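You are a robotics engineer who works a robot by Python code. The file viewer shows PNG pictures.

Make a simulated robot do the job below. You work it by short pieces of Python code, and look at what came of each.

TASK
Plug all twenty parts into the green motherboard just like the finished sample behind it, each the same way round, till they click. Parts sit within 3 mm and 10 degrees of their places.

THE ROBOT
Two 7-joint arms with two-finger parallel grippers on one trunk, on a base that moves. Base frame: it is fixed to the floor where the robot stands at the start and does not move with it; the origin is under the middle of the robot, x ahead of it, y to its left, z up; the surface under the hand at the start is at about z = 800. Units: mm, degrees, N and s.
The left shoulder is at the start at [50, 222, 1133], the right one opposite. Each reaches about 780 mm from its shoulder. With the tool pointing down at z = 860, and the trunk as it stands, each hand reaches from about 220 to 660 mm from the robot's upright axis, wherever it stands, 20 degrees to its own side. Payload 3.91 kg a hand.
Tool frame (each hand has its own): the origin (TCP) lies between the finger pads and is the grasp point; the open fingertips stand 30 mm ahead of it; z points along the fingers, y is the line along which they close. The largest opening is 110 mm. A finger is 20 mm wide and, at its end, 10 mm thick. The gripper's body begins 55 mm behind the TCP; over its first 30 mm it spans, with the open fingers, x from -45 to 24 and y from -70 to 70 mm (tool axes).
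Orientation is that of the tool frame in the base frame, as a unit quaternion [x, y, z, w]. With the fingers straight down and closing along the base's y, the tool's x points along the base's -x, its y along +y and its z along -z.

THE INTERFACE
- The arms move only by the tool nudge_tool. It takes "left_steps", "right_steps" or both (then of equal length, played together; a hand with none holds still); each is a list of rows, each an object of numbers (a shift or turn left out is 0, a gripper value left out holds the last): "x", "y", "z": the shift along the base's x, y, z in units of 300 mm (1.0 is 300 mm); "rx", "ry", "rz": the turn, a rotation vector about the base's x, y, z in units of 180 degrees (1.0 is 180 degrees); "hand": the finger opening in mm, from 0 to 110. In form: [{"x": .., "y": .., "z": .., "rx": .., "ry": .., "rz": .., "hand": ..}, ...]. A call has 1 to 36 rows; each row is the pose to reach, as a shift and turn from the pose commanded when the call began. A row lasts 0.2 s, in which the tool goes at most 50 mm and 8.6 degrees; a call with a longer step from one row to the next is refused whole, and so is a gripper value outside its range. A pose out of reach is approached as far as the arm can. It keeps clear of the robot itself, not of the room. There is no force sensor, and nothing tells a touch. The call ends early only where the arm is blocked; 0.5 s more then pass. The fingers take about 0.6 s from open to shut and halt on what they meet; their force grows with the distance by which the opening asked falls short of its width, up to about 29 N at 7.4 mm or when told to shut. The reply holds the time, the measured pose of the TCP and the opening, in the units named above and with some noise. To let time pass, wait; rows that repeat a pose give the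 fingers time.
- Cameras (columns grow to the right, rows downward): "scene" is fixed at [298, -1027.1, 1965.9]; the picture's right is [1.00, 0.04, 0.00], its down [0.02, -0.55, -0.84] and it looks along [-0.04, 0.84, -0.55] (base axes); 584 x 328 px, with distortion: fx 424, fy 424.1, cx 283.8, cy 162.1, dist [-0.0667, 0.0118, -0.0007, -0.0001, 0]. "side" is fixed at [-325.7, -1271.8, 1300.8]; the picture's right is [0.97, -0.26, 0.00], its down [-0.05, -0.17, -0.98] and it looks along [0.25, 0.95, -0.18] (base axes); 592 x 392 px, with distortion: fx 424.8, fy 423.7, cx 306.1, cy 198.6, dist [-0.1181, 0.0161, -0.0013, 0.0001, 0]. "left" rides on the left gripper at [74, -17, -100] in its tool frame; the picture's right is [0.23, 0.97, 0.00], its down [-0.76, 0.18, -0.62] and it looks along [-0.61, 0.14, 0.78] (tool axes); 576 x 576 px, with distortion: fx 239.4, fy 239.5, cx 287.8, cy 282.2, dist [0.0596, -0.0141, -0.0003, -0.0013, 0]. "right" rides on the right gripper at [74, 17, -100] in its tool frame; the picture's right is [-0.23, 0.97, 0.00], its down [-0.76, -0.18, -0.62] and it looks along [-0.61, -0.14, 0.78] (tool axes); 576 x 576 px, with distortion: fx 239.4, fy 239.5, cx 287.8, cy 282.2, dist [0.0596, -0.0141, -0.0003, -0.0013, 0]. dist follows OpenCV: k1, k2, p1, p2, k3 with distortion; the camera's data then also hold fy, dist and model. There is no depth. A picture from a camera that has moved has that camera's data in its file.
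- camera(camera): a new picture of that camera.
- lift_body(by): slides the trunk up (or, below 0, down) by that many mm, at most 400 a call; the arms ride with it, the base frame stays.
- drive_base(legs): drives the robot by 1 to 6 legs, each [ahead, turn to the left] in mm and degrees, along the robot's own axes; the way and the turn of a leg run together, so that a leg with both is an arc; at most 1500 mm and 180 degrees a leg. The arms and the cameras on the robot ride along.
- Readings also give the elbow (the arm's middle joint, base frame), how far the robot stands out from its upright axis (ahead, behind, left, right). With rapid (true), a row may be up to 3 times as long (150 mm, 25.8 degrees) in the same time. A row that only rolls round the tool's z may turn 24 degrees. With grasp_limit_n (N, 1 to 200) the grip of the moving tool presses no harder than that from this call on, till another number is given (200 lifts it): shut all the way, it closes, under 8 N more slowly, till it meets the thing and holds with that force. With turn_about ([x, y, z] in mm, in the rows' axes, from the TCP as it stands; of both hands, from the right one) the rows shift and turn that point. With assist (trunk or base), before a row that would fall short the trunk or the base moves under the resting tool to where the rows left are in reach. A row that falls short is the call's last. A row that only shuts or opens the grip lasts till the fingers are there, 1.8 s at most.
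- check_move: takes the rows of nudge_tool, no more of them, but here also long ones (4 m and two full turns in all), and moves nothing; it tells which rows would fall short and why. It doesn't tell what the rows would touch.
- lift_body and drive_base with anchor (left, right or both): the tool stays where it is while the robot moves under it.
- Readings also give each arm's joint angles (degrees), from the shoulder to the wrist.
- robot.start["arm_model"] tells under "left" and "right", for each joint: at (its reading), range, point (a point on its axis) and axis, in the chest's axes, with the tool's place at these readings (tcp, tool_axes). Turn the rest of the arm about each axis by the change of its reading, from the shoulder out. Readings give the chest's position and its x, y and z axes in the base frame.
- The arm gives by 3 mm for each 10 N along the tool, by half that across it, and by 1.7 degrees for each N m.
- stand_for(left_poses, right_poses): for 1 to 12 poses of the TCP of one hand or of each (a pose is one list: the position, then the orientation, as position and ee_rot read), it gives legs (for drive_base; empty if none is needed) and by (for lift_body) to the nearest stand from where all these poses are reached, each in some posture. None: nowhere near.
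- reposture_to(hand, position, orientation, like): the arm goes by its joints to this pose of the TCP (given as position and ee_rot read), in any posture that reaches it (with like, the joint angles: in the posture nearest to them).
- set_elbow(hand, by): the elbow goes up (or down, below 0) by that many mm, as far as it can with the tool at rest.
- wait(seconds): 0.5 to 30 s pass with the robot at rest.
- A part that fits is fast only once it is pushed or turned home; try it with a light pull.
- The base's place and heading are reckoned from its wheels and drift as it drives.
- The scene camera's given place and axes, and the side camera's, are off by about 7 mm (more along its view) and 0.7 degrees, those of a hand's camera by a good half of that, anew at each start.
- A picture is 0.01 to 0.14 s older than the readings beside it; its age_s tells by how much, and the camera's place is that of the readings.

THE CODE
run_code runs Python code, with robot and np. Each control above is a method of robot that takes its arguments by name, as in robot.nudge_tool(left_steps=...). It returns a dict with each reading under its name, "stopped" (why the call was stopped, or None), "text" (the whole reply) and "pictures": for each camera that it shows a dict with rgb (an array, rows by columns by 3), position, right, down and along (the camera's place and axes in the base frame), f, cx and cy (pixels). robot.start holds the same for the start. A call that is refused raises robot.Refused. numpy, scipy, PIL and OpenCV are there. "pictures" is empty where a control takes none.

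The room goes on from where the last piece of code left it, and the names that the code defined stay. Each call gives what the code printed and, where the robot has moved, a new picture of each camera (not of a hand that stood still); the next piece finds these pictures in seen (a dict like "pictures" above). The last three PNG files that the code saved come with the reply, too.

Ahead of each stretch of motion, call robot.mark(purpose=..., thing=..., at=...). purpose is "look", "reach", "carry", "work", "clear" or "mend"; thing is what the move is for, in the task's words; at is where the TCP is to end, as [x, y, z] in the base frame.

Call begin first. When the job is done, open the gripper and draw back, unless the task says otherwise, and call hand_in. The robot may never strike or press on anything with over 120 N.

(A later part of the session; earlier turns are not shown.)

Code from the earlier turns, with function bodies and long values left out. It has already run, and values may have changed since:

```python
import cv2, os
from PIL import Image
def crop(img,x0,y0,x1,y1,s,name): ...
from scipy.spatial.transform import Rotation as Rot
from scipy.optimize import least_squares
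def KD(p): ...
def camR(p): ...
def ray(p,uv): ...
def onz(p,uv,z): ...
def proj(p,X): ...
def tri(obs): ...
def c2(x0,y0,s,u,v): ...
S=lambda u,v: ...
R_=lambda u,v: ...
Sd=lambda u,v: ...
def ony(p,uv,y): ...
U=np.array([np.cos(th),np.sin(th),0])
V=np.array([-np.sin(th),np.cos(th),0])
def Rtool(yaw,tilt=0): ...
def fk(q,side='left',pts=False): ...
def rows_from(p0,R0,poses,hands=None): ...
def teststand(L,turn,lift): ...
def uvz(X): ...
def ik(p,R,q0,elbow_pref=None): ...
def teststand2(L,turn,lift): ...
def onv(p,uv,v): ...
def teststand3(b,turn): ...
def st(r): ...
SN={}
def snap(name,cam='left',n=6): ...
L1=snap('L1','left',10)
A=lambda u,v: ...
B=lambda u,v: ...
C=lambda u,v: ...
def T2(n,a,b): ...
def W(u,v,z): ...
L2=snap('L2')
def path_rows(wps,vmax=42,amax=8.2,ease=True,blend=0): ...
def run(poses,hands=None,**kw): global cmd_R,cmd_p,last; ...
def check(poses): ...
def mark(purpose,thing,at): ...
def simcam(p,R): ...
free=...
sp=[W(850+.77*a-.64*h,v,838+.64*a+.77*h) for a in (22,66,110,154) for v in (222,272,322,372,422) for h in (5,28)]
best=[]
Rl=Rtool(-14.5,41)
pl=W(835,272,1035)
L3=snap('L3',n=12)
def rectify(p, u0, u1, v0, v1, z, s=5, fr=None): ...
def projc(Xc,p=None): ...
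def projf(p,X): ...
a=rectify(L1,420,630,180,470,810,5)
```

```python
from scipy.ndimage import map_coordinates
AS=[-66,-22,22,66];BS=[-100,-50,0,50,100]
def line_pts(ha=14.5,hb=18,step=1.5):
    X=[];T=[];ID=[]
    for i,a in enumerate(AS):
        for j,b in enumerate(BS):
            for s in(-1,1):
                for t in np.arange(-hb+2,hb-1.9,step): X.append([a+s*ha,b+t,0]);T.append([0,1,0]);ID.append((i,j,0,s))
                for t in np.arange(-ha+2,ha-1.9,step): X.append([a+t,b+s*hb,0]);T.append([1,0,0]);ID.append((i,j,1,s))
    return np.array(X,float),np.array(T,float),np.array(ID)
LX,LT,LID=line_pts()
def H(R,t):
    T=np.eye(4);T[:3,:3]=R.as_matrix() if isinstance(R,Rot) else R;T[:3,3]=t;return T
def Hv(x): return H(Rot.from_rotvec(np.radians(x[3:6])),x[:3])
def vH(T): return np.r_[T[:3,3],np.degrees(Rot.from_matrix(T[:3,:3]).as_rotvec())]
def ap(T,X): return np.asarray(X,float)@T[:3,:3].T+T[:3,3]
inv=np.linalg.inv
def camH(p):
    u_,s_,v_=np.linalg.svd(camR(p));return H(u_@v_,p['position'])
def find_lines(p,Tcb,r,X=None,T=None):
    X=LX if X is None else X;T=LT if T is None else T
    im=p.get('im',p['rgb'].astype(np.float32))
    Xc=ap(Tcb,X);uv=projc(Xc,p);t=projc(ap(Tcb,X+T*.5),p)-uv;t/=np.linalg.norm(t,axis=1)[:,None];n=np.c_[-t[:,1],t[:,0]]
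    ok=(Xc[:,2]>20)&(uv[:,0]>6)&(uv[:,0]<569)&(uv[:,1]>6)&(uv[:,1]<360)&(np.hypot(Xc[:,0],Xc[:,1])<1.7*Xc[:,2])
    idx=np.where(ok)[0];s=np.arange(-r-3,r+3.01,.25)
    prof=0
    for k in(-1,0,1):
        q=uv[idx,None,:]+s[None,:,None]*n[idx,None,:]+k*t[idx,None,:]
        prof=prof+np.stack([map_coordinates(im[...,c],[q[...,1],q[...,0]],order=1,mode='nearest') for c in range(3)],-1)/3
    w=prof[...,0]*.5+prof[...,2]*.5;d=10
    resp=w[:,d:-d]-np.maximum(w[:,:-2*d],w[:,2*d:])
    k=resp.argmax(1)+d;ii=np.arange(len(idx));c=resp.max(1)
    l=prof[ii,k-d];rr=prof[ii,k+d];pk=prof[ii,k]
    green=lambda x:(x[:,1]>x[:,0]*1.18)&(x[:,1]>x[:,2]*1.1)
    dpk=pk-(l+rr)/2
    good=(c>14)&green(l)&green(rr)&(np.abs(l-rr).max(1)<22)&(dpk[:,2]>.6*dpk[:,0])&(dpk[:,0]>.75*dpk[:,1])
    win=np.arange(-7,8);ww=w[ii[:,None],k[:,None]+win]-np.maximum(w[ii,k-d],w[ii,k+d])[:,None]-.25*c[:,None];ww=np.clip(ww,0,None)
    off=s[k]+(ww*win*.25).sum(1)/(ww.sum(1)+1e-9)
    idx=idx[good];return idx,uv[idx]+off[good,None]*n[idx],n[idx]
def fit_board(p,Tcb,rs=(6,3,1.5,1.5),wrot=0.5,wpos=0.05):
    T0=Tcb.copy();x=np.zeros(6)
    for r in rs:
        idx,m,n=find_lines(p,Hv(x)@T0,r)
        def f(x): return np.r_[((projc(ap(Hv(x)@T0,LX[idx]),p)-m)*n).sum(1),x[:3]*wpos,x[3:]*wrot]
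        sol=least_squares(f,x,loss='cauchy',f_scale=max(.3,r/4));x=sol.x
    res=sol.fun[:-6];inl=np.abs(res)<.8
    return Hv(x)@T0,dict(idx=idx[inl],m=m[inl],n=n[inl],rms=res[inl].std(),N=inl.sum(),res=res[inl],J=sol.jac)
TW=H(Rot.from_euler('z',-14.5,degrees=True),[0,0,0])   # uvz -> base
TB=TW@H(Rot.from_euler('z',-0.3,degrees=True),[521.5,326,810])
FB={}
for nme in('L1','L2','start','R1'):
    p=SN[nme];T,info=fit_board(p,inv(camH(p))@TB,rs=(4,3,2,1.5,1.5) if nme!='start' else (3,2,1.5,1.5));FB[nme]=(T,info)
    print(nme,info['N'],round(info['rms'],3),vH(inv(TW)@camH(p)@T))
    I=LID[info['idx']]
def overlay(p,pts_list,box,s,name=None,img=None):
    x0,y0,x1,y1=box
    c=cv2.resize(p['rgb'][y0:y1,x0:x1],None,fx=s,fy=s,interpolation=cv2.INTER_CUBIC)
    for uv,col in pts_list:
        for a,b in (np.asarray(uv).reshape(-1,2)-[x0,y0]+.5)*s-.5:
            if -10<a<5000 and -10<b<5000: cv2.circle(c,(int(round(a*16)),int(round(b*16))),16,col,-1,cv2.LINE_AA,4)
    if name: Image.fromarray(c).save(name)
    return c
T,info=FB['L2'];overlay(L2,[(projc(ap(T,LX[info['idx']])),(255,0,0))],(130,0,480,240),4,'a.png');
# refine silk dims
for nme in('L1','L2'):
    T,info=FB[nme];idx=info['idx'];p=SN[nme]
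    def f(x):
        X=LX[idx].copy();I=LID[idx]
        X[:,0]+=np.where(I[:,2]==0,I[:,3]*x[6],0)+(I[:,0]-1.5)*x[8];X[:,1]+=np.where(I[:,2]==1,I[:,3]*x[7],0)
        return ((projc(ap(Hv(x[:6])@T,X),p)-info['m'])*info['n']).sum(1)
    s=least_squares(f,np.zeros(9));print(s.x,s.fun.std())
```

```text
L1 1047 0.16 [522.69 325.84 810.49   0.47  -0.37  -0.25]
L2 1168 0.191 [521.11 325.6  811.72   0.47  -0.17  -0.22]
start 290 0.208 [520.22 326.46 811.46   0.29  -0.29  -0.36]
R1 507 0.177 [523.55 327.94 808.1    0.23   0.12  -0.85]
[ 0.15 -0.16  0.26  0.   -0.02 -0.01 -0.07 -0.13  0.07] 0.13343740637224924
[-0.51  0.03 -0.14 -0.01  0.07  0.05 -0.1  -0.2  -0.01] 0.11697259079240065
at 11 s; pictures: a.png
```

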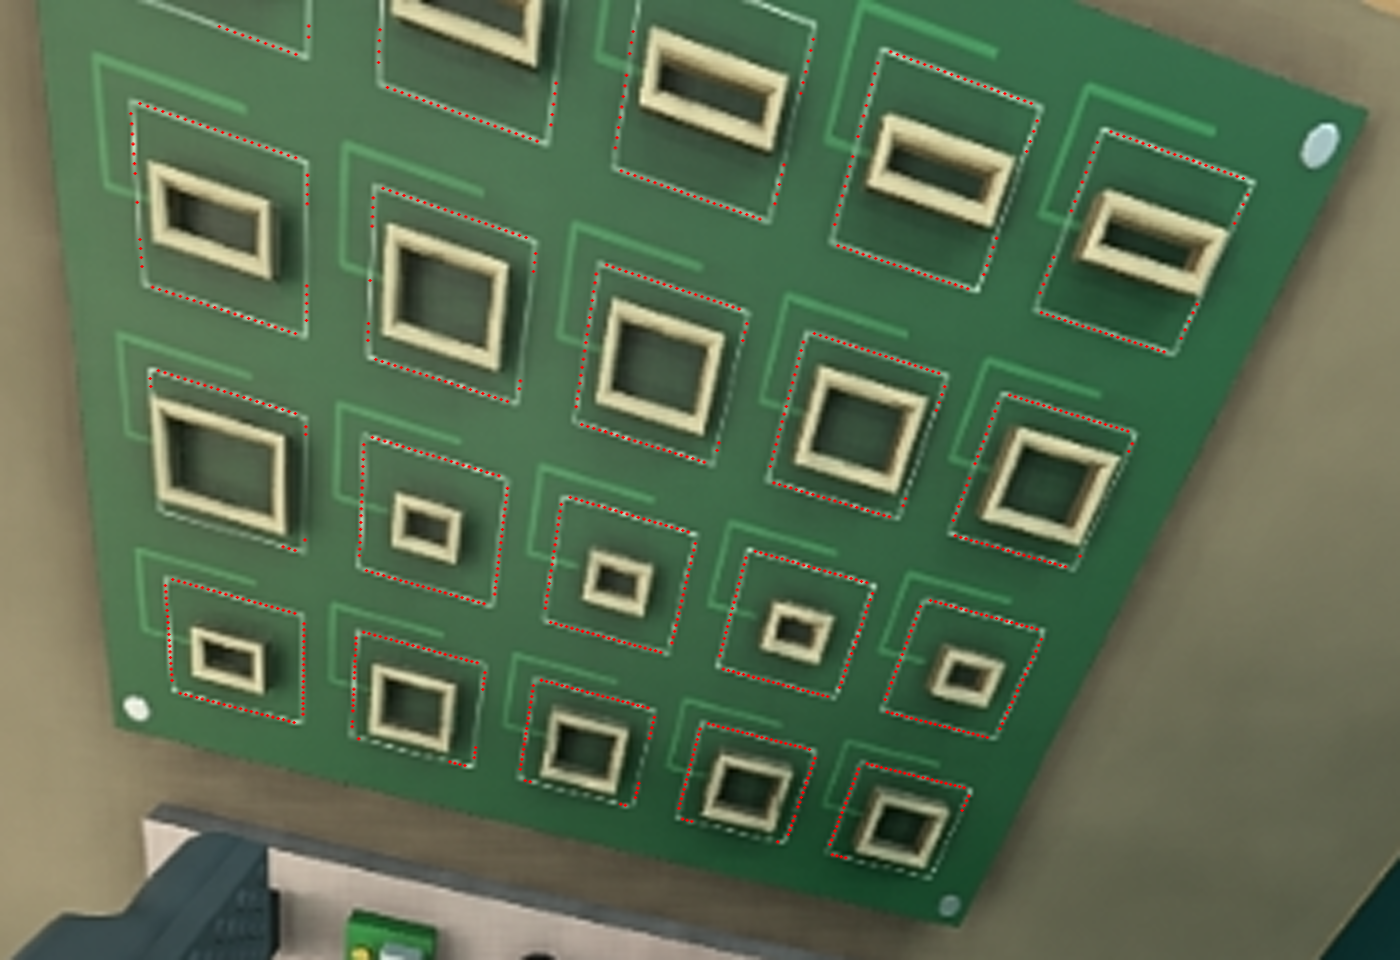

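```python
LX,LT,LID=line_pts(14.4,17.8)
for nme in('L1','L2','start','R1'):
    p=SN[nme];FB[nme]=fit_board(p,FB[nme][0],rs=(1.5,1.5));print(nme,FB[nme][1]['N'],FB[nme][1]['rms'],vH(inv(TW)@camH(p)@FB[nme][0]))
def rect2(p,Tcb,a0,a1,b0,b1,z,s=5,key='rgb'):
    aa,bb=np.meshgrid(np.arange(a0,a1,1/s),np.arange(b0,b1,1/s),indexing='ij')
    m=projc(ap(Tcb,np.stack([aa,bb,np.full_like(aa,z)],-1)),p).astype(np.float32)
    return cv2.remap(p[key],m[...,0],m[...,1],cv2.INTER_CUBIC)
def edges1d(prof,xs):
    g=np.gradient(cv2.GaussianBlur(prof.astype(np.float32)[None],(0,0),2)[0]);out=[]
    for k in range(2,len(g)-2):
        if abs(g[k])>abs(g[k-1]) and abs(g[k])>=abs(g[k+1]) and abs(g[k])>3:
            out.append((round(float(xs[k]),1),int(np.sign(g[k]))))
    return out
p=L2;T=FB['L2'][0]
for i,a in enumerate(AS):
    for j,b in enumerate(BS):
        im=rect2(p,T,a-16,a+16,b-20,b+20,6,10,'im')[...,0]
        ea=edges1d(im[:,180:220].mean(1),np.arange(-16,16,.1));eb=edges1d(im[150:170].mean(0),np.arange(-20,20,.1))
        print(i,j,[e[0] for e in ea],[e[0] for e in eb])
Image.fromarray(rect2(L2,T,-90,90,-125,125,6,6)).save('a.png')
```

```text
L1 1041 0.1387719573387873 [522.69 325.81 810.65   0.57  -0.39  -0.25]
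L2 1169 0.11650714412055242 [521.11 325.52 811.79   0.56  -0.15  -0.21]
start 280 0.1801401966023985 [519.88 326.39 811.82   0.37  -0.27  -0.33]
R1 517 0.15426811931080664 [523.56 327.68 808.56   0.11   0.24  -0.86]
0 0 [12.2, 14.6, 15.4] []
0 1 [-0.3, 2.2, 5.0, 14.6, 15.4] [11.2, 14.0, 17.7]
0 2 [-12.3, -5.6, -2.5, 2.1, 5.0, 14.6, 15.4] [-16.8, -14.2, -11.5, 11.4, 14.4, 16.6]
0 3 [-13.6, -12.8, -5.5, -2.5, 2.2, 5.0, 14.4, 15.3] [-19.1, -17.8, -14.1, -11.4, 9.9, 11.7, 14.6, 16.0, 17.1]
0 4 [-13.7, -12.9, -5.6, -2.6, -1.3, 2.0, 5.0, 14.5, 15.4] [-19.0, -16.1, -13.7, -11.2, 9.0, 11.7, 15.5]
1 0 [-14.5, -13.6, -6.2, -3.4, 3.2, 6.2, 13.6, 14.5] [-16.0, -15.0, -12.9, -9.9, 9.3, 11.6, 13.9, 18.8]
1 1 [-14.6, -13.6, -9.3, -6.4, 6.3, 9.2, 13.5, 14.5] [-17.3, -16.2, -13.7, -10.8, -9.7, 10.1, 12.9, 17.8, 18.9]
1 2 [-14.6, -13.7, -9.3, -6.4, 6.3, 9.3, 13.6, 14.7] [-13.4, -10.9, 10.4, 13.3]
1 3 [-14.7, -13.7, -9.4, -6.4, 6.2, 9.3, 13.4, 14.5] [-19.2, -17.9, -13.2, -10.5, 10.6, 13.6, 15.6]
1 4 [-14.8, -13.7, -9.4, -6.5, 6.2, 9.3, 13.7, 14.7] [-18.9, -12.6, -10.2, 8.1, 10.7, 13.9]
2 0 [-15.6, -14.5, -10.1, -7.5, 7.5, 10.5, 12.4, 13.9] [-16.0, -14.3, -13.0, 12.1, 14.5]
2 1 [-15.6, -14.4, -5.6, -2.9, 2.9, 6.0, 12.5, 14.0] [-17.1, -15.9, -8.7, -5.7, 5.4, 8.0, 17.4, 18.8]
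2 2 [-15.5, -14.5, -5.6, -2.7, 3.1, 6.1, 12.5, 13.7] [-17.9, -16.6, -8.3, -5.4, 5.2, 8.3]
2 3 [-15.5, -14.4, -5.8, -3.2, 2.9, 6.1, 12.4, 13.7] [-19.4, -18.0, -8.2, -5.6, 5.4, 8.6, 15.6, 16.9]
2 4 [-15.7, -14.6, -5.8, -3.1, 2.7, 6.1, 12.5, 13.7] [-18.8, -7.8, -5.2, 5.8, 9.0]
3 0 [-15.3, -5.7, -3.0, 3.7, 6.8, 11.8, 13.2] [-16.2, -15.0, -10.0, -7.0, 6.5, 8.5, 18.5, 19.6]
3 1 [-15.3, -8.8, -6.3, 6.6, 9.8, 11.8, 13.2] [-17.3, -16.0, -11.8, -9.8, -8.9, 8.2, 11.4, 17.5]
3 2 [-15.1, -8.8, -6.3, 6.7, 9.9] [-18.2, -16.8, -11.4, -8.4, 8.3, 11.2, 16.4]
3 3 [-15.2, -10.6, -8.8, -6.4, 6.6, 9.9, 11.6, 13.0] [-19.5, -17.9, -11.5, -8.5, 8.2, 11.6]
3 4 [-15.3, -10.9, -8.6, -6.3, 4.3, 6.7, 10.0] [-10.6, -8.2, 9.4, 12.1, 14.4]
at 11 s; pictures: a.png
```

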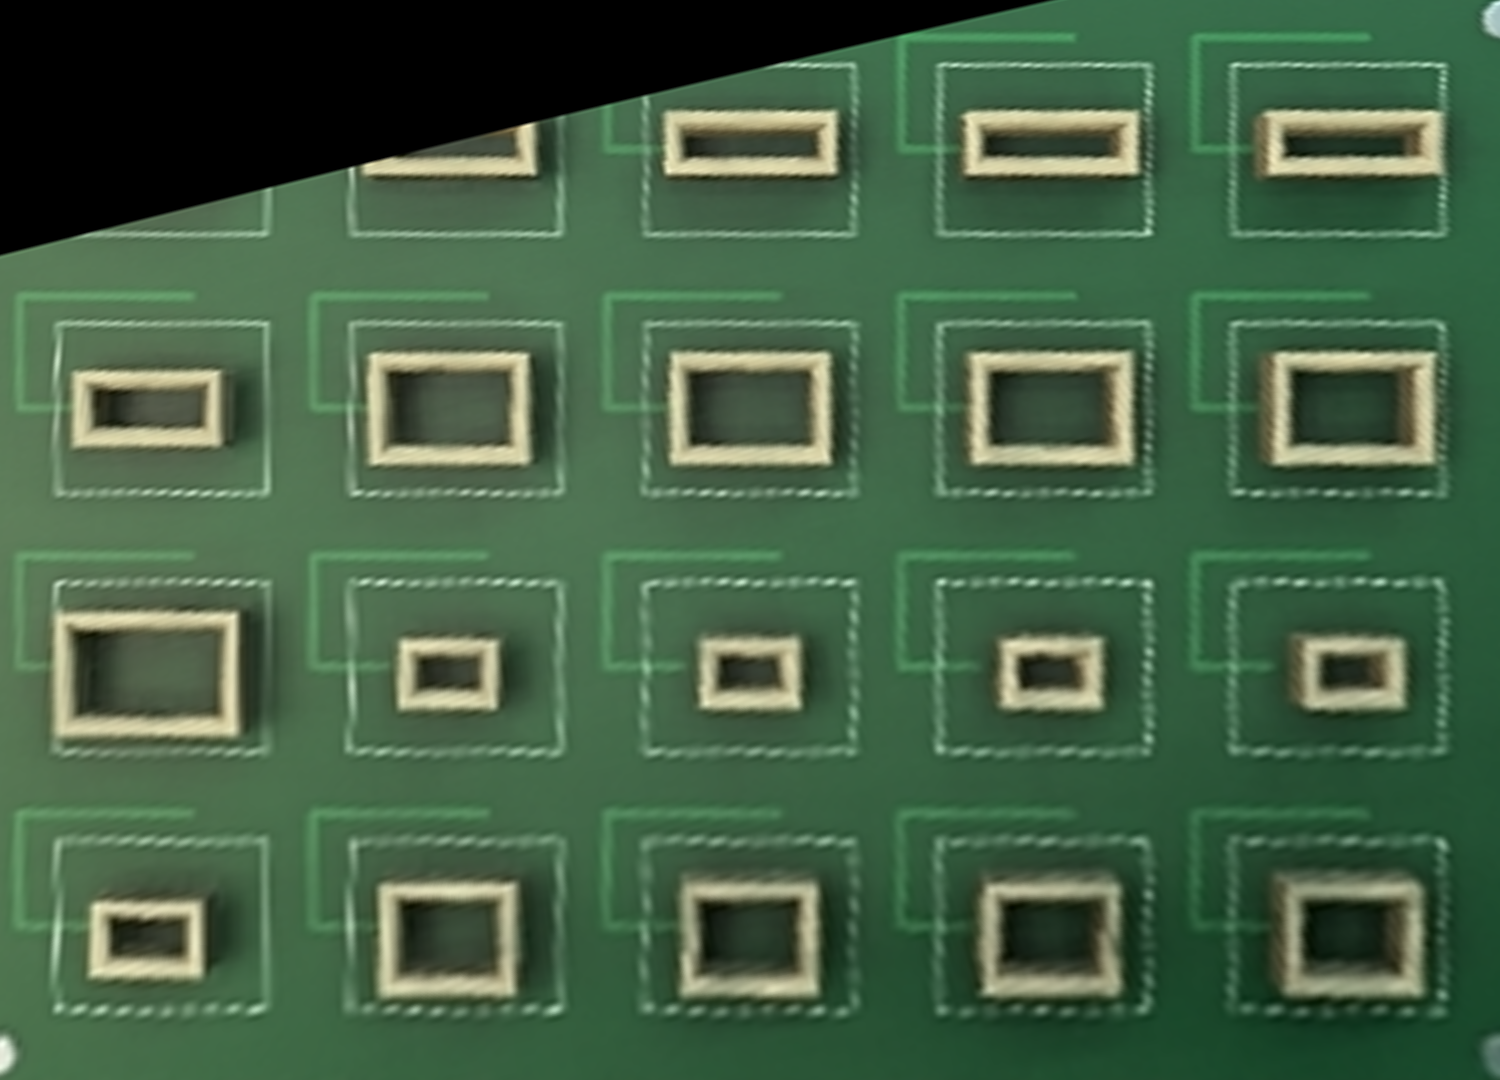

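```python
D=lambda u,v:c2(150,0,4,u,v)
# silk corners in the sample picture (a,b,0)
obj=[(-66+14.4,-100-17.8),(-66+14.4,-100+17.8),(-66+14.4,-50-17.8),(-66+14.4,-50+17.8),(-66+14.4,-17.8),(-66+14.4,17.8),(-22+14.4,-100+17.8),(-22-14.4,-100+17.8),(22+14.4,-50-17.8),(22-14.4,-50+17.8),(22-14.4,100+17.8),(66-14.4,-100+17.8),(-66+14.4,50+17.8)]
img=[(286,189),(487,258),(563,283),(746,341),(817,362),(985,413),(445,541),(471,362),(475,785),(658,683),(1260,830),(402,835),(1214,479)]
obj=np.array([(a,b,0) for a,b in obj],float);img=np.array([D(*x) for x in img])
K,Dd=KD(L3);ok,rv,tv=cv2.solvePnP(obj,img,K,Dd,flags=cv2.SOLVEPNP_IPPE)
T=H(Rot.from_rotvec(rv.ravel()),tv.ravel());print(projc(ap(T,obj))-img)
FS={}
FS['L3']=fit_board(L3,T,rs=(2,1.5,1.5));print(FS['L3'][1]['N'],FS['L3'][1]['rms'],vH(inv(TW)@camH(L3)@FS['L3'][0]))
TS=camH(L3)@FS['L3'][0]
for nme in('L1','R1'):
    p=SN[nme];FS[nme]=fit_board(p,inv(camH(p))@TS,rs=(3,2,1.5,1.5),wrot=2);print(nme,FS[nme][1]['N'],FS[nme][1]['rms'],vH(inv(TW)@camH(p)@FS[nme][0]), vH(inv(FB[nme][0])@FS[nme][0]))
crop(L3['rgb'],200,0,400,140,7,'a.png');crop(L3['rgb'],370,30,570,200,7,'b.png');crop(L3['rgb'],195,130,485,295,5,'c.png')
```

```text
[[-0.31  0.12]
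 [-0.48 -0.34]
 [-0.17 -0.26]
 [-0.16 -0.15]
 [-0.09  0.13]
 [ 0.52  0.22]
 [ 0.09  0.39]
 [-0.19  0.46]
 [ 0.12 -0.77]
 [-0.16  0.41]
 [-0.11  0.03]
 [ 0.46 -0.31]
 [ 0.29  0.18]]
933 0.10733045549105151 [897.82 322.18 914.55   0.18 -52.28  -0.07]
L1 71 0.2651044227700803 [898.43 323.13 914.74   0.3  -52.21  -0.61] [376.45  -0.01 101.53  -0.12 -51.82  -0.12]
R1 39 0.1555827259306901 [901.27 322.97 907.47   0.27 -52.05  -0.64] [377.31   1.13 100.51   0.57 -52.29   0.2 ]
at 11 s; pictures: a.png, b.png, c.png
```

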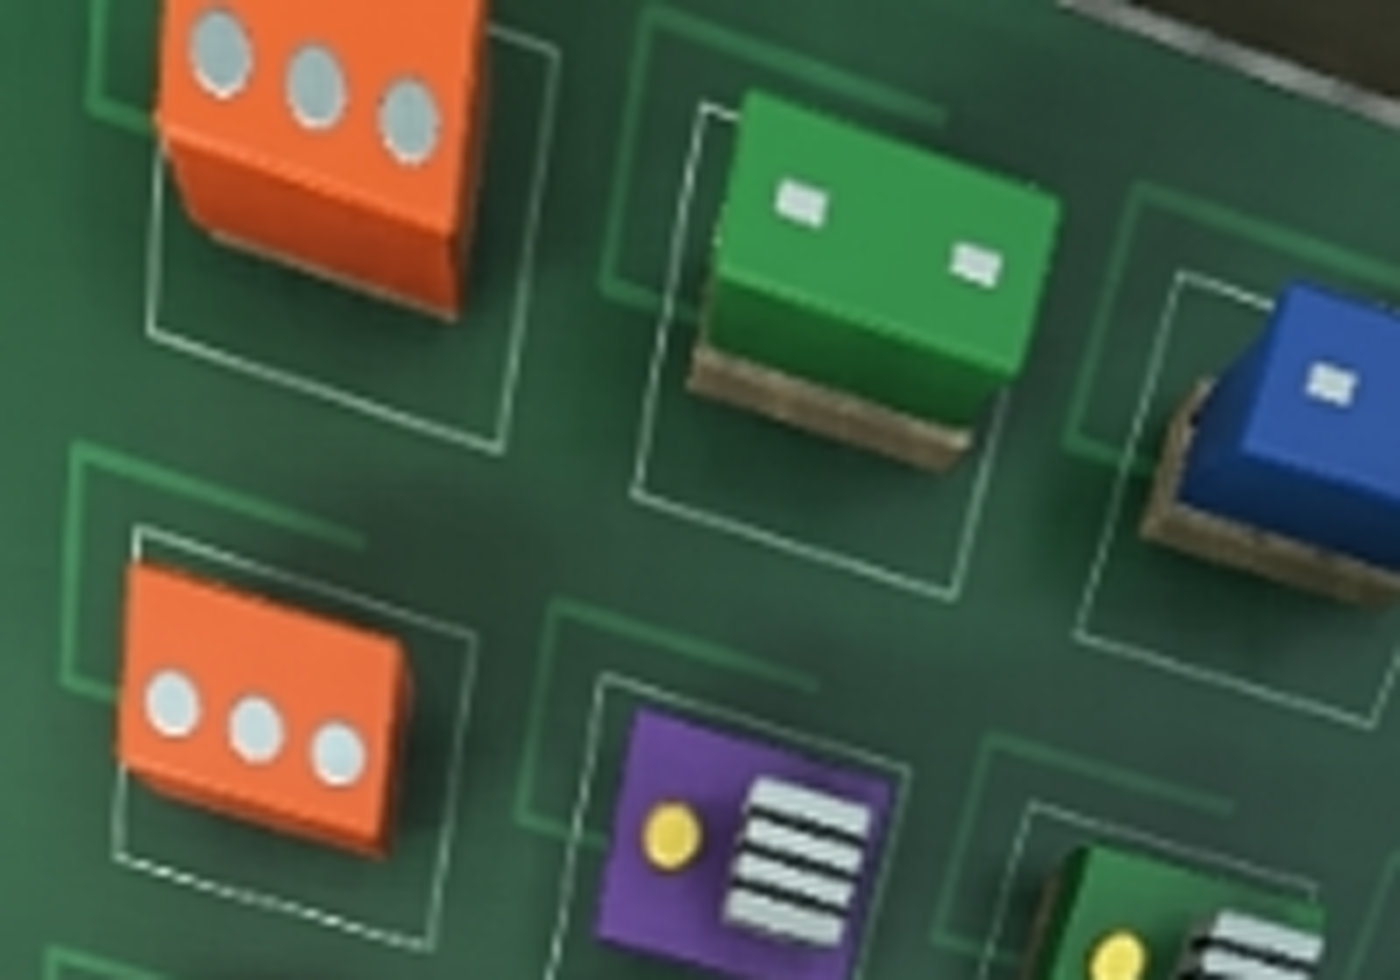

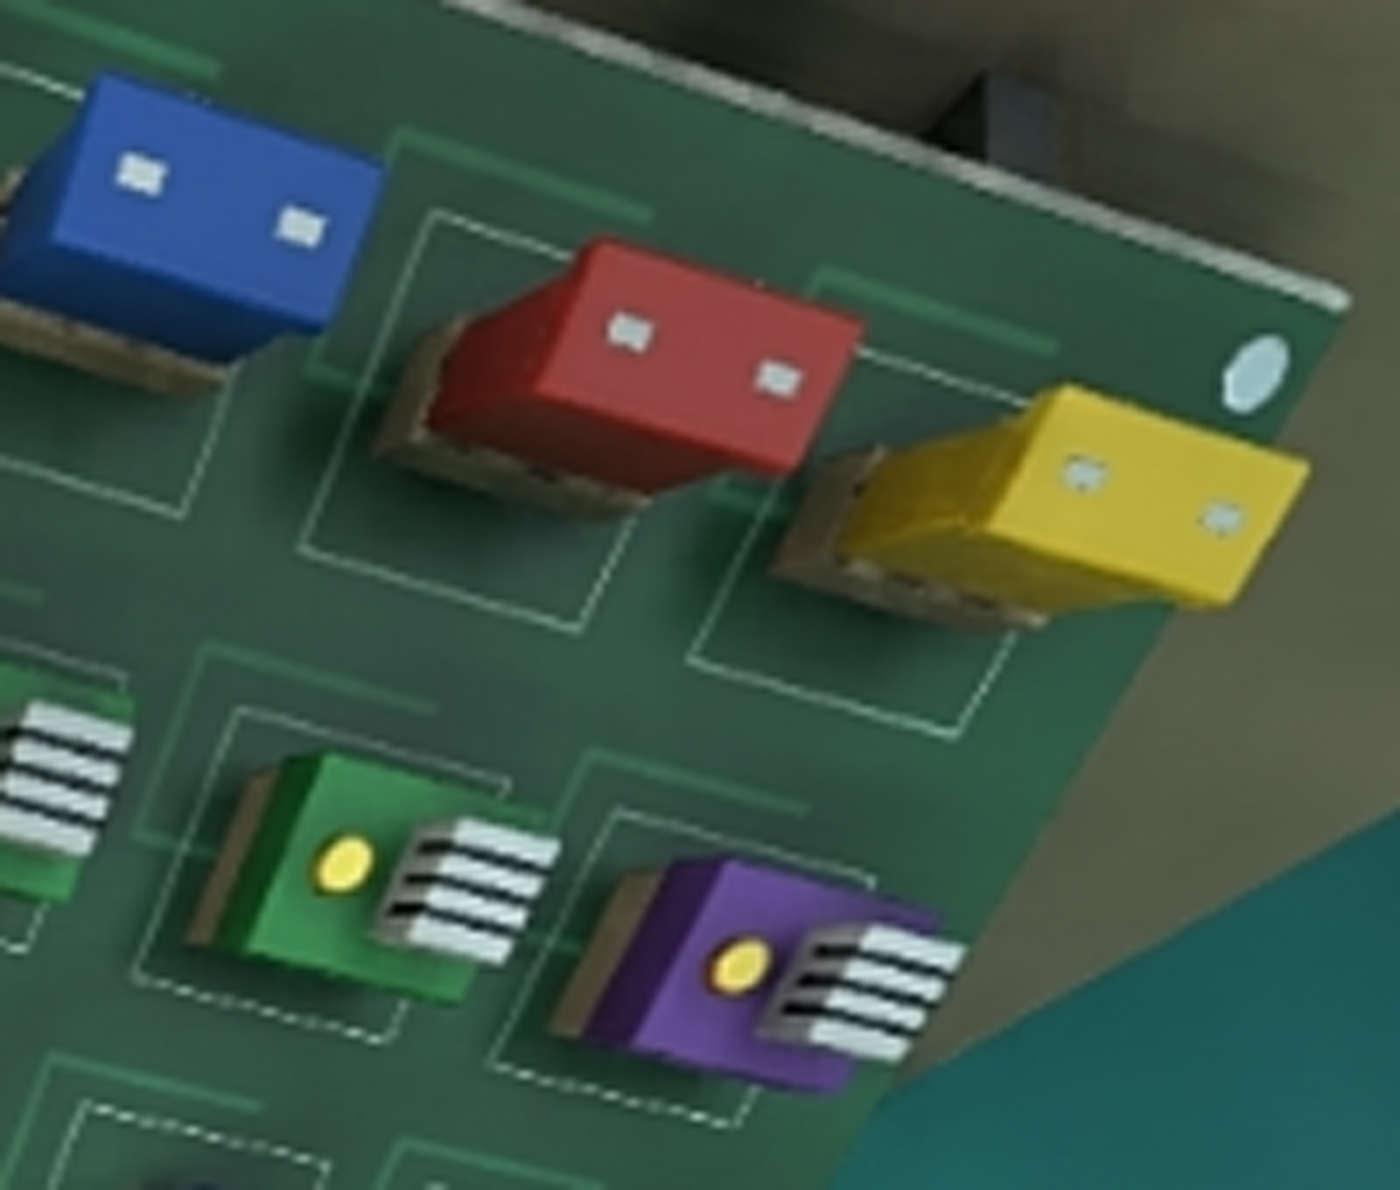

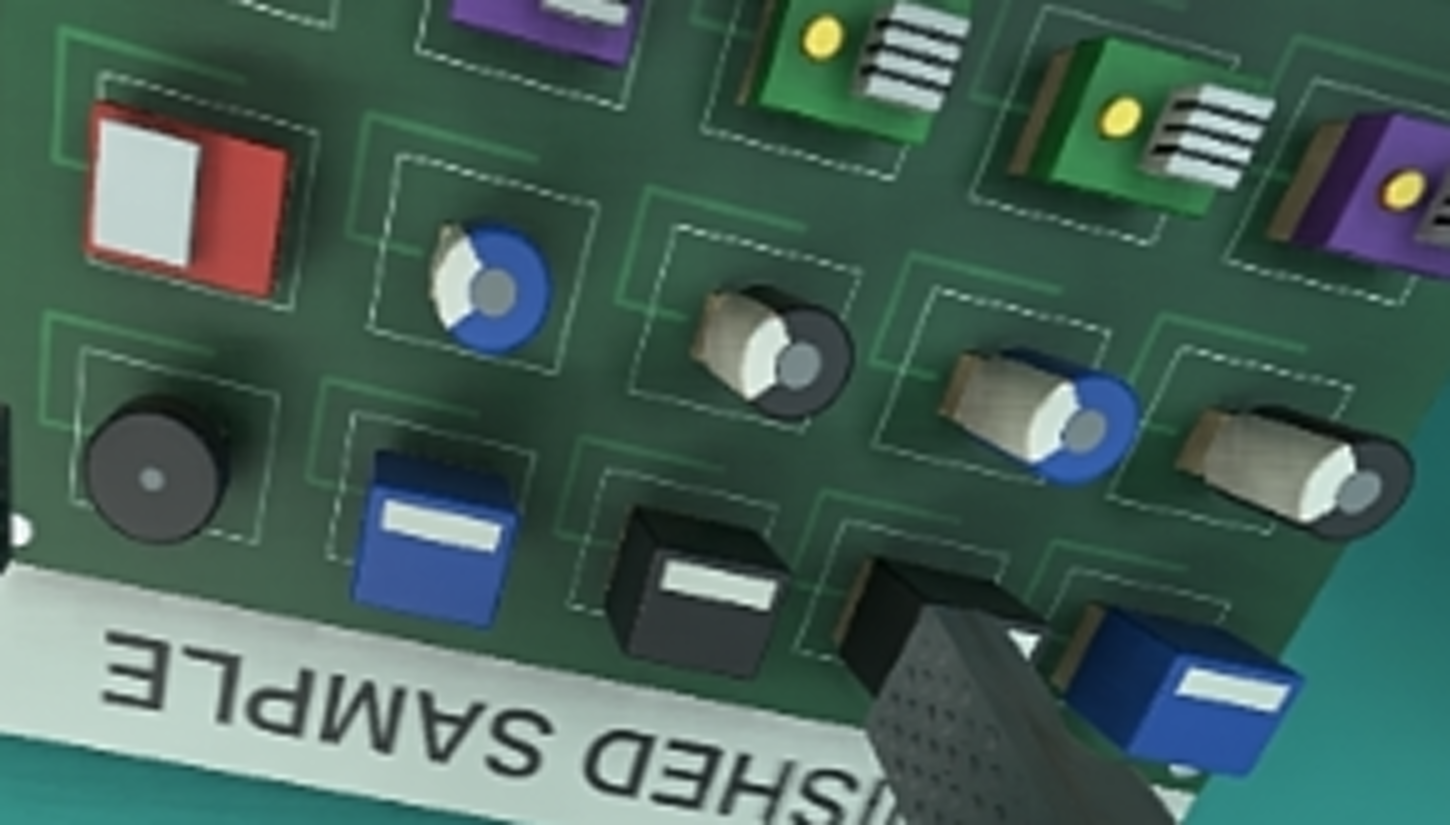

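```python
def rayc(uv,p=None):
    p=p or L2;K,Dd=KD(p)
    n=cv2.undistortPointsIter(np.array(uv,float).reshape(-1,1,2),K,Dd,None,None,(3,50,1e-9)).reshape(-1,2)
    return np.c_[n,np.ones(len(n))]
def backz(Tcb,uv,z,p=None):
    Tb=inv(Tcb);d=rayc(uv,p)@Tb[:3,:3].T;o=Tb[:3,3]
    return o+d*((z-o[2])/d[:,2])[:,None]
Ea=lambda u,v:c2(200,0,7,u,v);Eb=lambda u,v:c2(370,30,7,u,v);Ec=lambda u,v:c2(195,130,5,u,v)
T=FS['L3'][0];print(inv(T)[:3,3])
def topfit(n,pts,ab):
    s=least_squares(lambda z:backz(T,pts,z[0]).mean(0)[:2]-ab,[25.]);X=backz(T,pts,s.x[0])[:,:2]-ab
    print(n,'h',s.x.round(1),'res',s.fun.round(1),X.round(1).tolist())
topfit('green fuse',[Ea(745,90),Ea(1063,200),Ea(1015,372),Ea(714,268)],(-66,-50))
topfit('blue fuse',[Eb(100,73),Eb(387,168),Eb(322,328),Eb(50,238)],(-66,0))
topfit('red fuse',[Eb(595,238),Eb(866,320),Eb(793,472),Eb(535,392)],(-66,50))
topfit('yel fuse',[Eb(1060,385),Eb(1312,462),Eb(1225,605),Eb(988,530)],(-66,100))
topfit('term',[Ea(130,565),Ea(405,642),Ea(380,838),Ea(115,765)],(-22,-100))
topfit('purple',[Eb(722,862),Eb(945,917),Eb(845,1092),Eb(628,1043)],(-22,100))
topfit('green',[Eb(325,755),Eb(555,815),Eb(462,1000),Eb(243,948)],(-22,50))
topfit('relay',[Ec(1183,655),Ec(1305,677),Ec(1248,775),Ec(1130,755)],(66,100))
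topfit('relay',[Ec(663,552),Ec(790,575),Ec(757,680),Ec(635,658)],(66,0))
topfit('relay',[Ec(372,490),Ec(518,515),Ec(492,628),Ec(352,602)],(66,-50))
topfit('cap',[Ec(1357,490)],(22,100));topfit('cap',[Ec(1084,429)],(22,50));topfit('cap',[Ec(798,365)],(22,0))
topfit('buzz',[Ec(152,479)],(66,-100))
topfit('switch',[Ec(97,103),Ec(293,150),Ec(272,297),Ec(84,255)],(22,-100))
print('cap r',backz(T,[Ec(552,292),Ec(490,354),Ec(497,225)],36)[:,:2]-(22,-50))
print('buz r',backz(T,[Ec(86,465),Ec(222,482),Ec(155,544)],20)[:,:2]-(66,-100))
for z in (22,24,26,28): print('sink',z,backz(T,[Eb(865,927),Eb(968,945),Eb(900,1060),Eb(810,1040)],z).mean(0)[:2]-(-22,100),backz(T,[Ea(757,778),Ea(873,805),Ea(838,947),Ea(722,918)],z).mean(0)[:2]-(-22,-50))
for z in (6,7,8,9): print('fuse bottom',z,(backz(T,[Ea(708,345),Ea(965,428),Eb(430,428),Eb(440,358)],z)[:,:2]-[(-66,-50),(-66,-50),(-66,50),(-66,50)]).round(1).tolist(),'mod',(backz(T,[Eb(582,1035),Eb(672,865)],z)[:,:2]-(-22,100)).round(1).tolist(),'relay',(backz(T,[Ec(1110,608),Ec(1062,695)],z)[:,:2]-(66,100)).round(1).tolist())
# tray in the board frame
TT=[]
def tri2(obs):
    A_=np.zeros((3,3));b=np.zeros(3)
    for nme,uv in obs:
        Tb=inv(FB[nme][0]);d=Tb[:3,:3]@rayc(uv)[0];d/=np.linalg.norm(d);M=np.eye(3)-np.outer(d,d);A_+=M;b+=M@Tb[:3,3]
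    X=np.linalg.solve(A_,b);return X,np.round([projc(ap(FB[n][0],X))-uv for n,uv in obs],1).tolist()
G=lambda u,v:c2(100,0,4,u,v)
print(tri2([('L1',A(130,80)),('R1',B(95,320)),('L2',G(263,819))]))
print(tri2([('L1',A(1115,340)),('R1',B(1073,60)),('L2',G(1032,992))]))
print(tri2([('L1',A(948,858)),('R1',B(843,722))]))
print('buzz',tri2([('L1',A(995,417)),('R1',B(960,199)),('L2',G(937,1053))]))
print('cap',tri2([('L1',A(622,347)),('R1',B(594,301)),('L2',G(652,1018))]))
```

```text
[  3.86 -67.76 234.26]
green fuse h [29.5] res [-0.  -0.1] [[-5.4, -14.4], [-5.7, 14.2], [5.5, 13.8], [5.4, -14.3]]
blue fuse h [29.2] res [-0. -0.] [[-5.5, -14.1], [-5.7, 14.3], [5.7, 13.8], [5.5, -14.0]]
red fuse h [29.5] res [0. 0.] [[-5.5, -14.5], [-5.8, 14.1], [5.7, 14.3], [5.6, -13.9]]
yel fuse h [29.6] res [-0. -0.] [[-5.6, -14.4], [-5.9, 14.2], [5.9, 14.1], [5.6, -13.8]]
term h [24.9] res [ 0.1 -0.1] [[-7.3, -13.0], [-8.1, 13.0], [7.6, 13.0], [8.1, -13.2]]
purple h [18.] res [0. 0.] [[-9.3, -14.5], [-9.6, 14.2], [9.3, 14.6], [9.7, -14.3]]
green h [18.] res [0.1 0. ] [[-9.4, -13.9], [-9.5, 14.3], [9.5, 13.8], [9.8, -14.1]]
relay h [34.1] res [-0.2  0.1] [[-10.4, -12.2], [-10.9, 12.0], [9.9, 12.5], [10.4, -11.9]]
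relay h [35.6] res [-0.3  0.3] [[-10.0, -11.8], [-10.6, 11.3], [9.5, 12.3], [9.9, -10.8]]
relay h [34.7] res [ 0. -0.] [[-9.6, -12.7], [-10.7, 12.3], [10.0, 12.7], [10.4, -12.4]]
cap h [35.8] res [-0.2  0. ] [[-0.2, 0.0]]
cap h [35.9] res [-0.2  0. ] [[-0.2, 0.0]]
cap h [36.3] res [ 0. -0.] [[0.0, -0.0]]
buzz h [22.4] res [-0. -0.] [[-0.0, -0.0]]
switch h [15.4] res [0.2 0.1] [[-10.5, -14.9], [-11.3, 15.5], [11.0, 15.4], [11.7, -15.4]]
cap r [[-1.95  8.74]
 [ 8.92  1.48]
 [-9.1  -1.76]]
buz r [[  0.77 -11.66]
 [ -1.44  11.58]
 [ 12.37   1.34]]
sink 22 [-0.65  9.18] [-0.53  5.38]
sink 24 [-0.4   7.51] [-0.28  5.16]
sink 26 [-0.15  5.85] [-0.03  4.94]
sink 28 [0.1  4.18] [0.22 4.72]
fuse bottom 6 [[3.4, -13.1], [3.2, 13.9], [3.3, -11.5], [-2.1, -13.5]] mod [[9.1, -12.0], [-9.7, -11.7]] relay [[-9.6, -10.2], [10.4, -11.0]]
fuse bottom 7 [[3.7, -13.1], [3.5, 13.8], [3.6, -12.0], [-1.8, -13.9]] mod [[9.2, -12.6], [-9.6, -12.4]] relay [[-9.8, -10.9], [10.1, -11.7]]
fuse bottom 8 [[4.0, -13.2], [3.8, 13.6], [3.9, -12.4], [-1.5, -14.4]] mod [[9.3, -13.3], [-9.4, -13.1]] relay [[-10.0, -11.6], [9.7, -12.4]]
fuse bottom 9 [[4.3, -13.2], [4.1, 13.5], [4.2, -12.9], [-1.1, -14.8]] mod [[9.4, -14.0], [-9.3, -13.8]] relay [[-10.3, -12.3], [9.4, -13.1]]
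(array([ 120.37, -127.95,    2.64]), [[-0.1, -0.2], [0.0, 0.1], [0.2, 0.1]])
(array([120.05, 127.71,   3.62]), [[0.2, -0.1], [0.0, -0.1], [-0.4, 0.2]])
(array([299.06, 127.84,   2.56]), [[0.0, 0.2], [-0.1, -0.2]])
buzz (array([143.65,  99.79,  17.13]), [[0.0, 0.1], [-0.1, -0.1], [-0.0, 0.1]])
cap (array([143.23,  -0.08,  32.37]), [[-0.2, -0.3], [0.1, 0.4], [0.2, -0.1]])
at 11 s; pictures: none, as the robot has not moved
```

```python
def toolH(r): return H(Rot.from_quat(r['left_ee_rot']),r['left_position'])
for nme in('L1','L2','L3'):
    Ttc=inv(toolH(SN[nme]['read']))@camH(SN[nme]);print(Ttc[:3,3],Ttc[:3,:3].T.round(4).tolist())
# nominal mount
al=np.array([-0.6063,0.1414,0.7826]);rt=np.array([0.2272,0.9738,0.0]);al/=np.linalg.norm(al);rt-=al*(al@rt);rt/=np.linalg.norm(rt);dn=np.cross(al,rt)
TC0=H(np.c_[rt,dn,al],[74,-17,-100]);print(TC0)
def fingerpts(g,s):
    P_=[]
    for x in(-10,10):
        for z in np.arange(-30,30.1,3): P_.append([x,s*g/2,z])
    for x in np.arange(-10,10.1,2): P_.append([x,s*g/2,30])
    return np.array(P_,float)
def gam(im,g=.6): return (255*(im/255.)**g).astype(np.uint8)
ims=[]
for nme in('L1','L3'):
    p=dict(SN[nme]);p['rgb']=gam(p['im'])
    pts=[(projc(ap(inv(TC0),fingerpts(110,s))),(255,0,0)) for s in(-1,1)]
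    ims.append(np.hstack([overlay(p,pts,(130,195,220,315),8),overlay(p,pts,(355,235,445,355),8)]))
Image.fromarray(ims[0]).save('a.png');Image.fromarray(ims[1]).save('b.png')
```

```text
[  73.75  -15.51 -101.35] [[0.227, 0.9739, 0.0004], [-0.7635, 0.1782, -0.6208], [-0.6047, 0.1406, 0.784]]
[  74.29  -16.24 -102.3 ] [[0.2268, 0.9739, -0.0032], [-0.7625, 0.1755, -0.6227], [-0.606, 0.1436, 0.7824]]
[  74.73  -15.68 -100.37] [[0.2274, 0.9738, 0.0016], [-0.7613, 0.1788, -0.6232], [-0.6072, 0.1405, 0.782]]
[[   0.23   -0.76   -0.61   74.  ]
 [   0.97    0.18    0.14  -17.  ]
 [   0.     -0.62    0.78 -100.  ]
 [   0.      0.      0.      1.  ]]
at 11 s; pictures: a.png, b.png
```

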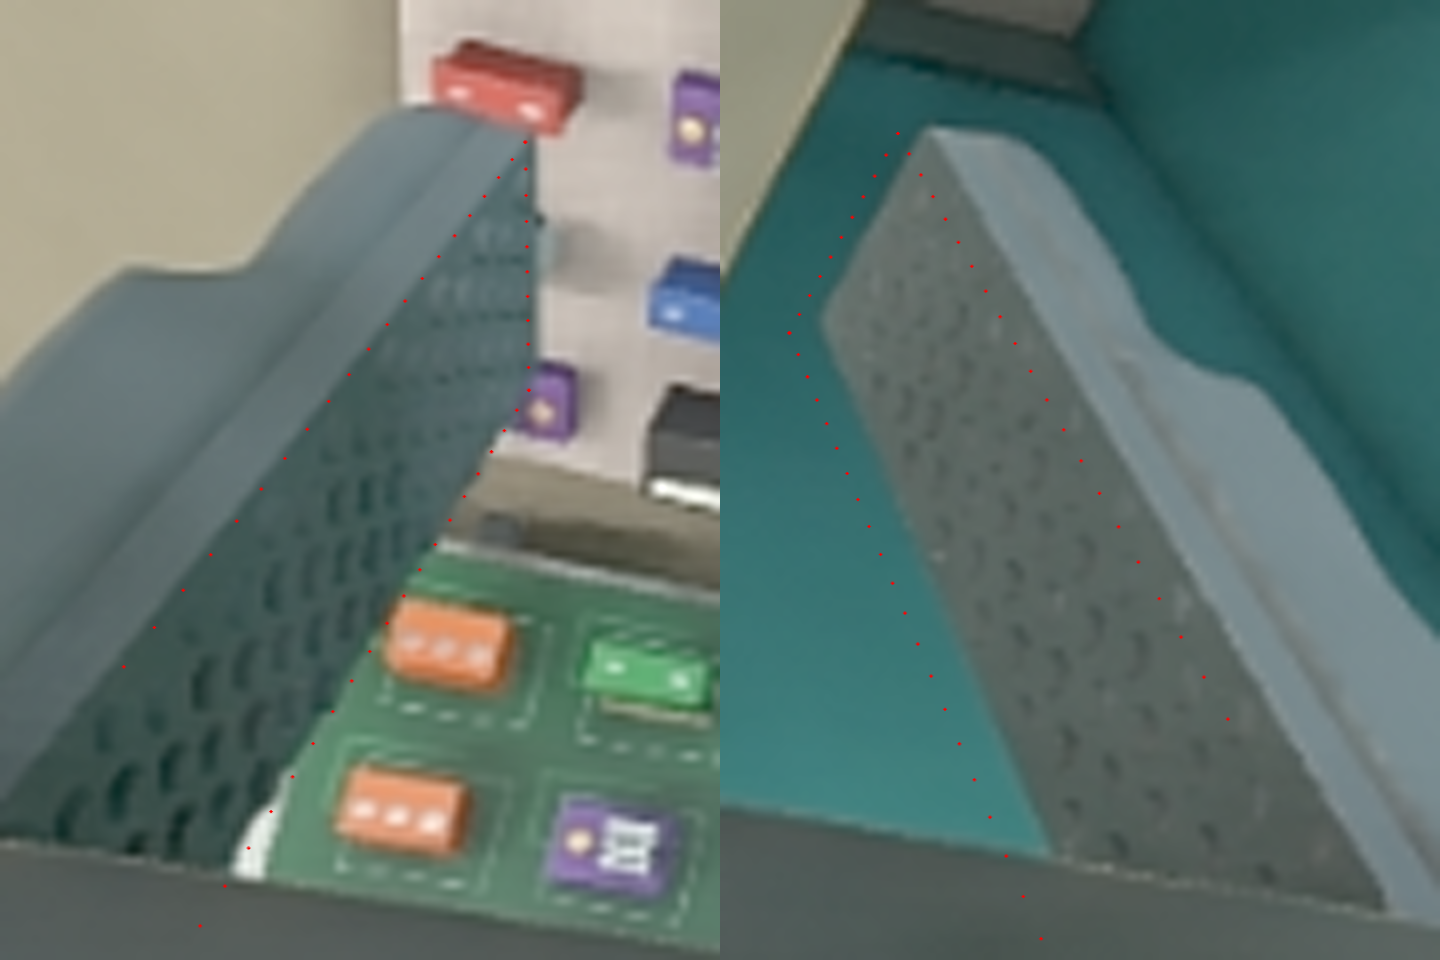

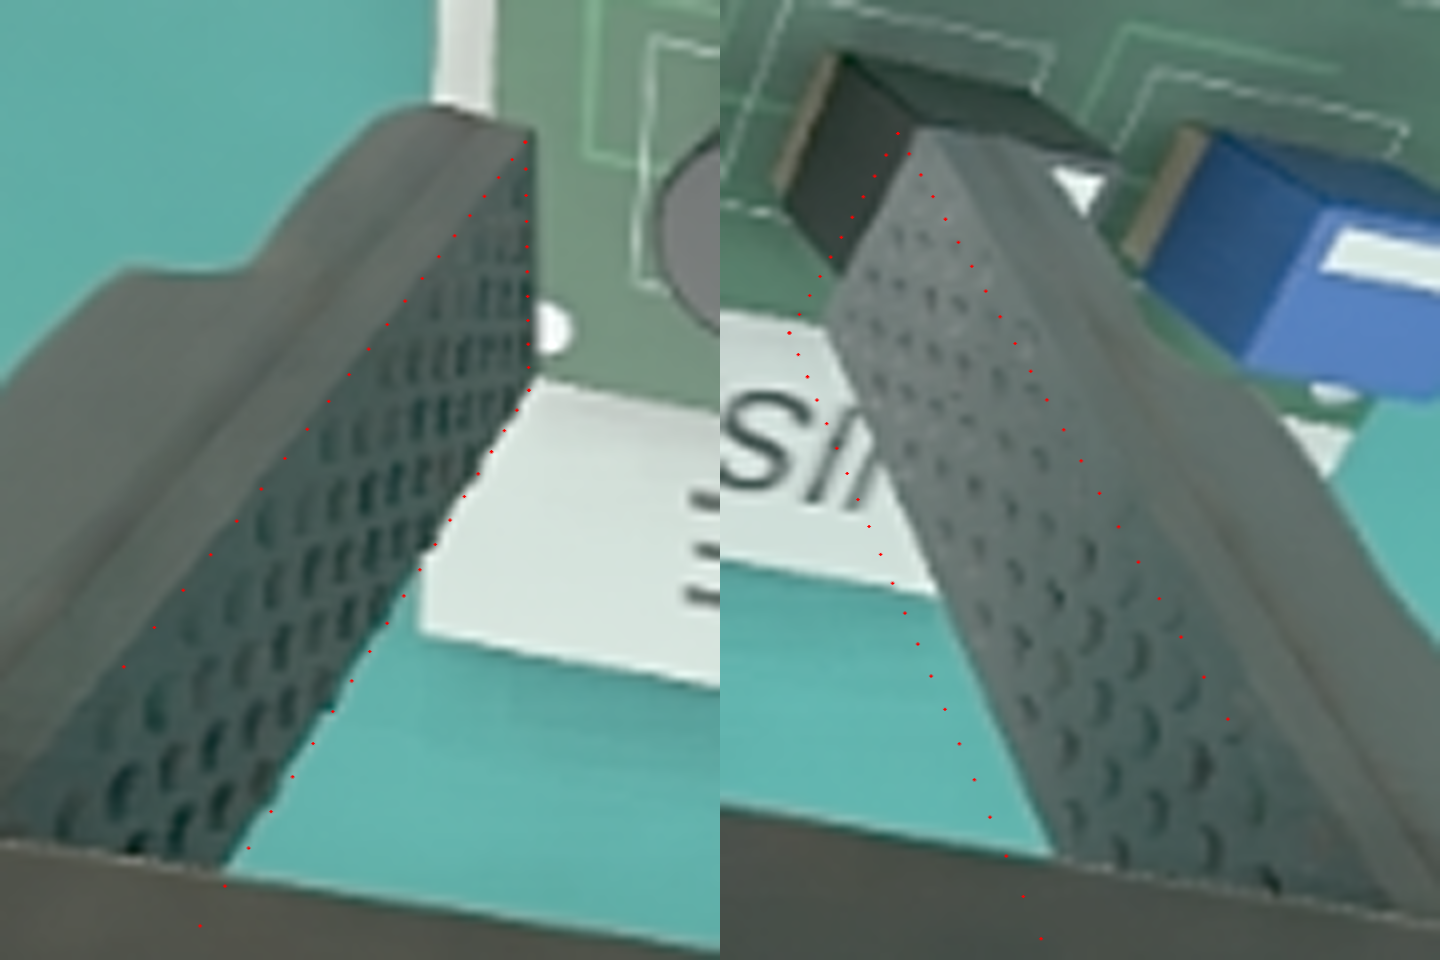

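```python
def find_edges(p,uv,t,r,thr=6,sig=0.6,g=None):
    im=p['im'] if 'im' in p else p['rgb'].astype(np.float32)
    t=t/np.linalg.norm(t,axis=1)[:,None];n=np.c_[-t[:,1],t[:,0]]
    s=np.arange(-r-2,r+2.01,.2);prof=0
    for k in(-1,0,1):
        q=uv[:,None,:]+s[None,:,None]*n[:,None,:]+k*.8*t[:,None,:]
        prof=prof+np.stack([map_coordinates(im[...,c],[q[...,1],q[...,0]],order=1,mode='nearest') for c in range(3)],-1)/3
    from scipy.ndimage import gaussian_filter1d
    gr=np.linalg.norm(gaussian_filter1d(prof,sig/.2,axis=1,order=1),axis=2)/.2
    inner=gr[:,10:-10];k=inner.argmax(1)+10;ii=np.arange(len(uv))
    a,b,c=gr[ii,k-1],gr[ii,k],gr[ii,k+1]
    good=(b>thr)&(b>=a)&(b>=c)&(uv[:,0]>3)&(uv[:,0]<572)&(uv[:,1]>3)&(uv[:,1]<572)
    off=s[k]+.2*np.clip(.5*(a-c)/(a-2*b+c-1e-9),-1,1)
    return good,uv+off[:,None]*n,n,b
def seg(a,b,step=1.5,m=1.):
    a=np.array(a,float);b=np.array(b,float);L=np.linalg.norm(b-a);d=(b-a)/L
    k=max(2,int((L-2*m)/step)+1);s=np.linspace(m,L-m,k)
    return a+s[:,None]*d,np.tile(d,(k,1))
def finger_edges(g,hw=10,zt=30):
    X=[];T=[]
    for s in(-1,1):
        y=s*g/2
        for a,b in[((hw,y,-35),(hw,y,zt)),((-hw,y,-20),(-hw,y,zt)),((-hw,y,zt),(hw,y,zt)),((hw,y,zt),(hw,y+s*5,zt))]:
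            x,t=seg(a,b,1.5);X.append(x);T.append(t)
    return np.vstack(X),np.vstack(T)
Fa=lambda u,v:c2(130,195,8,u,v);Fb=lambda u,v:c2(355,235,8,u-720,v)
ob=np.array([[10,-55,30],[-10,-55,30],[10,55,30],[-10,55,30.]]);im_=np.array([Fa(536,130),Fa(538,378),Fb(928,127),Fb(820,320)])
s=least_squares(lambda x:np.r_[(projc(ap(inv(Hv(x)@TC0),ob))-im_).ravel(),x[3:]*1.0],np.zeros(6));print(s.x,s.fun)
x=s.x
names=['L1','L2','L3','start']
FX,FT=finger_edges(110)
for r in(2,1.2,1.2):
    Tct=inv(Hv(x)@TC0);obs=[]
    for nme in names:
        uv=projc(ap(Tct,FX));t=projc(ap(Tct,FX+FT*.5))-uv
        good,m,n,b=find_edges(SN[nme],uv,t,r,thr=4);obs.append((np.where(good)[0],m[good],n[good]))
    def f(y):
        Tct=inv(Hv(y[:6])@TC0);X=FX.copy();X[:,0]*=1+y[6]/10;X[:,1]+=np.sign(X[:,1])*y[7]
        return np.r_[np.concatenate([((projc(ap(Tct,X[i]))-m)*n).sum(1) for i,m,n in obs]),y[6]*3,y[7]*30]
    s=least_squares(f,np.r_[x,0,0],loss='cauchy',f_scale=.3);x=s.x[:6];print(s.x,len(s.fun),np.median(np.abs(s.fun)),(Hv(x)@TC0)[:3,3])
TC=Hv(x)@TC0
for nme in('start','L1','L2'):
    print(nme,vH(inv(TW)@camH(SN[nme])@inv(TC0)@TC@FB[nme][0]))
print('L3',vH(inv(TW)@camH(L3)@inv(TC0)@TC@FS['L3'][0]))
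```

```text
[-1.9  -1.23  1.4  -0.06 -0.21  0.09] [-0.01 -0.28  0.16  0.3   0.18 -0.57 -0.38  0.63 -0.06 -0.21  0.09]
[-2.26 -0.86  1.13  0.34  0.21  0.24 -0.37  0.  ] 706 0.10428146235708682 [ 71.45 -16.96 -99.23]
[-2.26 -0.87  1.12  0.34  0.2   0.23 -0.37  0.  ] 711 0.09797295714681678 [ 71.46 -16.98 -99.24]
[-2.26 -0.86  1.12  0.34  0.2   0.24 -0.37  0.  ] 713 0.09752546426383202 [ 71.46 -16.96 -99.24]
start [521.5  323.23 810.59  -0.01  -0.16  -0.57]
L1 [523.47 323.03 810.02   0.23  -0.19  -0.49]
L2 [522.62 323.7  810.9    0.22   0.06  -0.45]
L3 [900.19 320.69 914.88  -0.09 -52.08  -0.4 ]
at 11 s; pictures: none, as the robot has not moved
```

```python
Ttc=TC
print('finger profile',[ (lambda d,o:(o+d*((9.6-o[0])/d[0])).round(1))(TC[:3,:3]@rayc(uv)[0],TC[:3,3]) for uv in [Fa(440,103),Fa(375,118),Fa(248,266),Fa(125,268),Fa(0,390)]])
TB=TW@H(Rot.from_euler('z',-0.45,degrees=True),[522.6,323.6,810.7])
YB=-14.95
def Bp(a,b,z): return ap(TB,[a,b,z])
def toB(X): return ap(inv(TB),X)
mark('reach','blue relay',Bp(187.7,0,42))
run(path_rows([(W(765,312,962),Rtool(YB))]))
L4=snap('L4',n=8)
crop(L4['rgb'],130,0,480,260,4,'a.png')
```

```text
finger profile [array([  9.6, -61.5,  30.6]), array([  9.6, -64.2,  26.2]), array([  9.6, -63.5,   4.3]), array([  9.6, -68.7,   1.4]), array([  9.6, -68.5, -12.4])]
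t 12.3 cmd [765. 312. 962.] err [-2.09 -2.52  0.2 ] rot [-0.21  0.14  0.  ] gap 110.1 q [ 80  38 -87  73  84 -85  34]
at 12 s; pictures: scene, left, side, a.png
```

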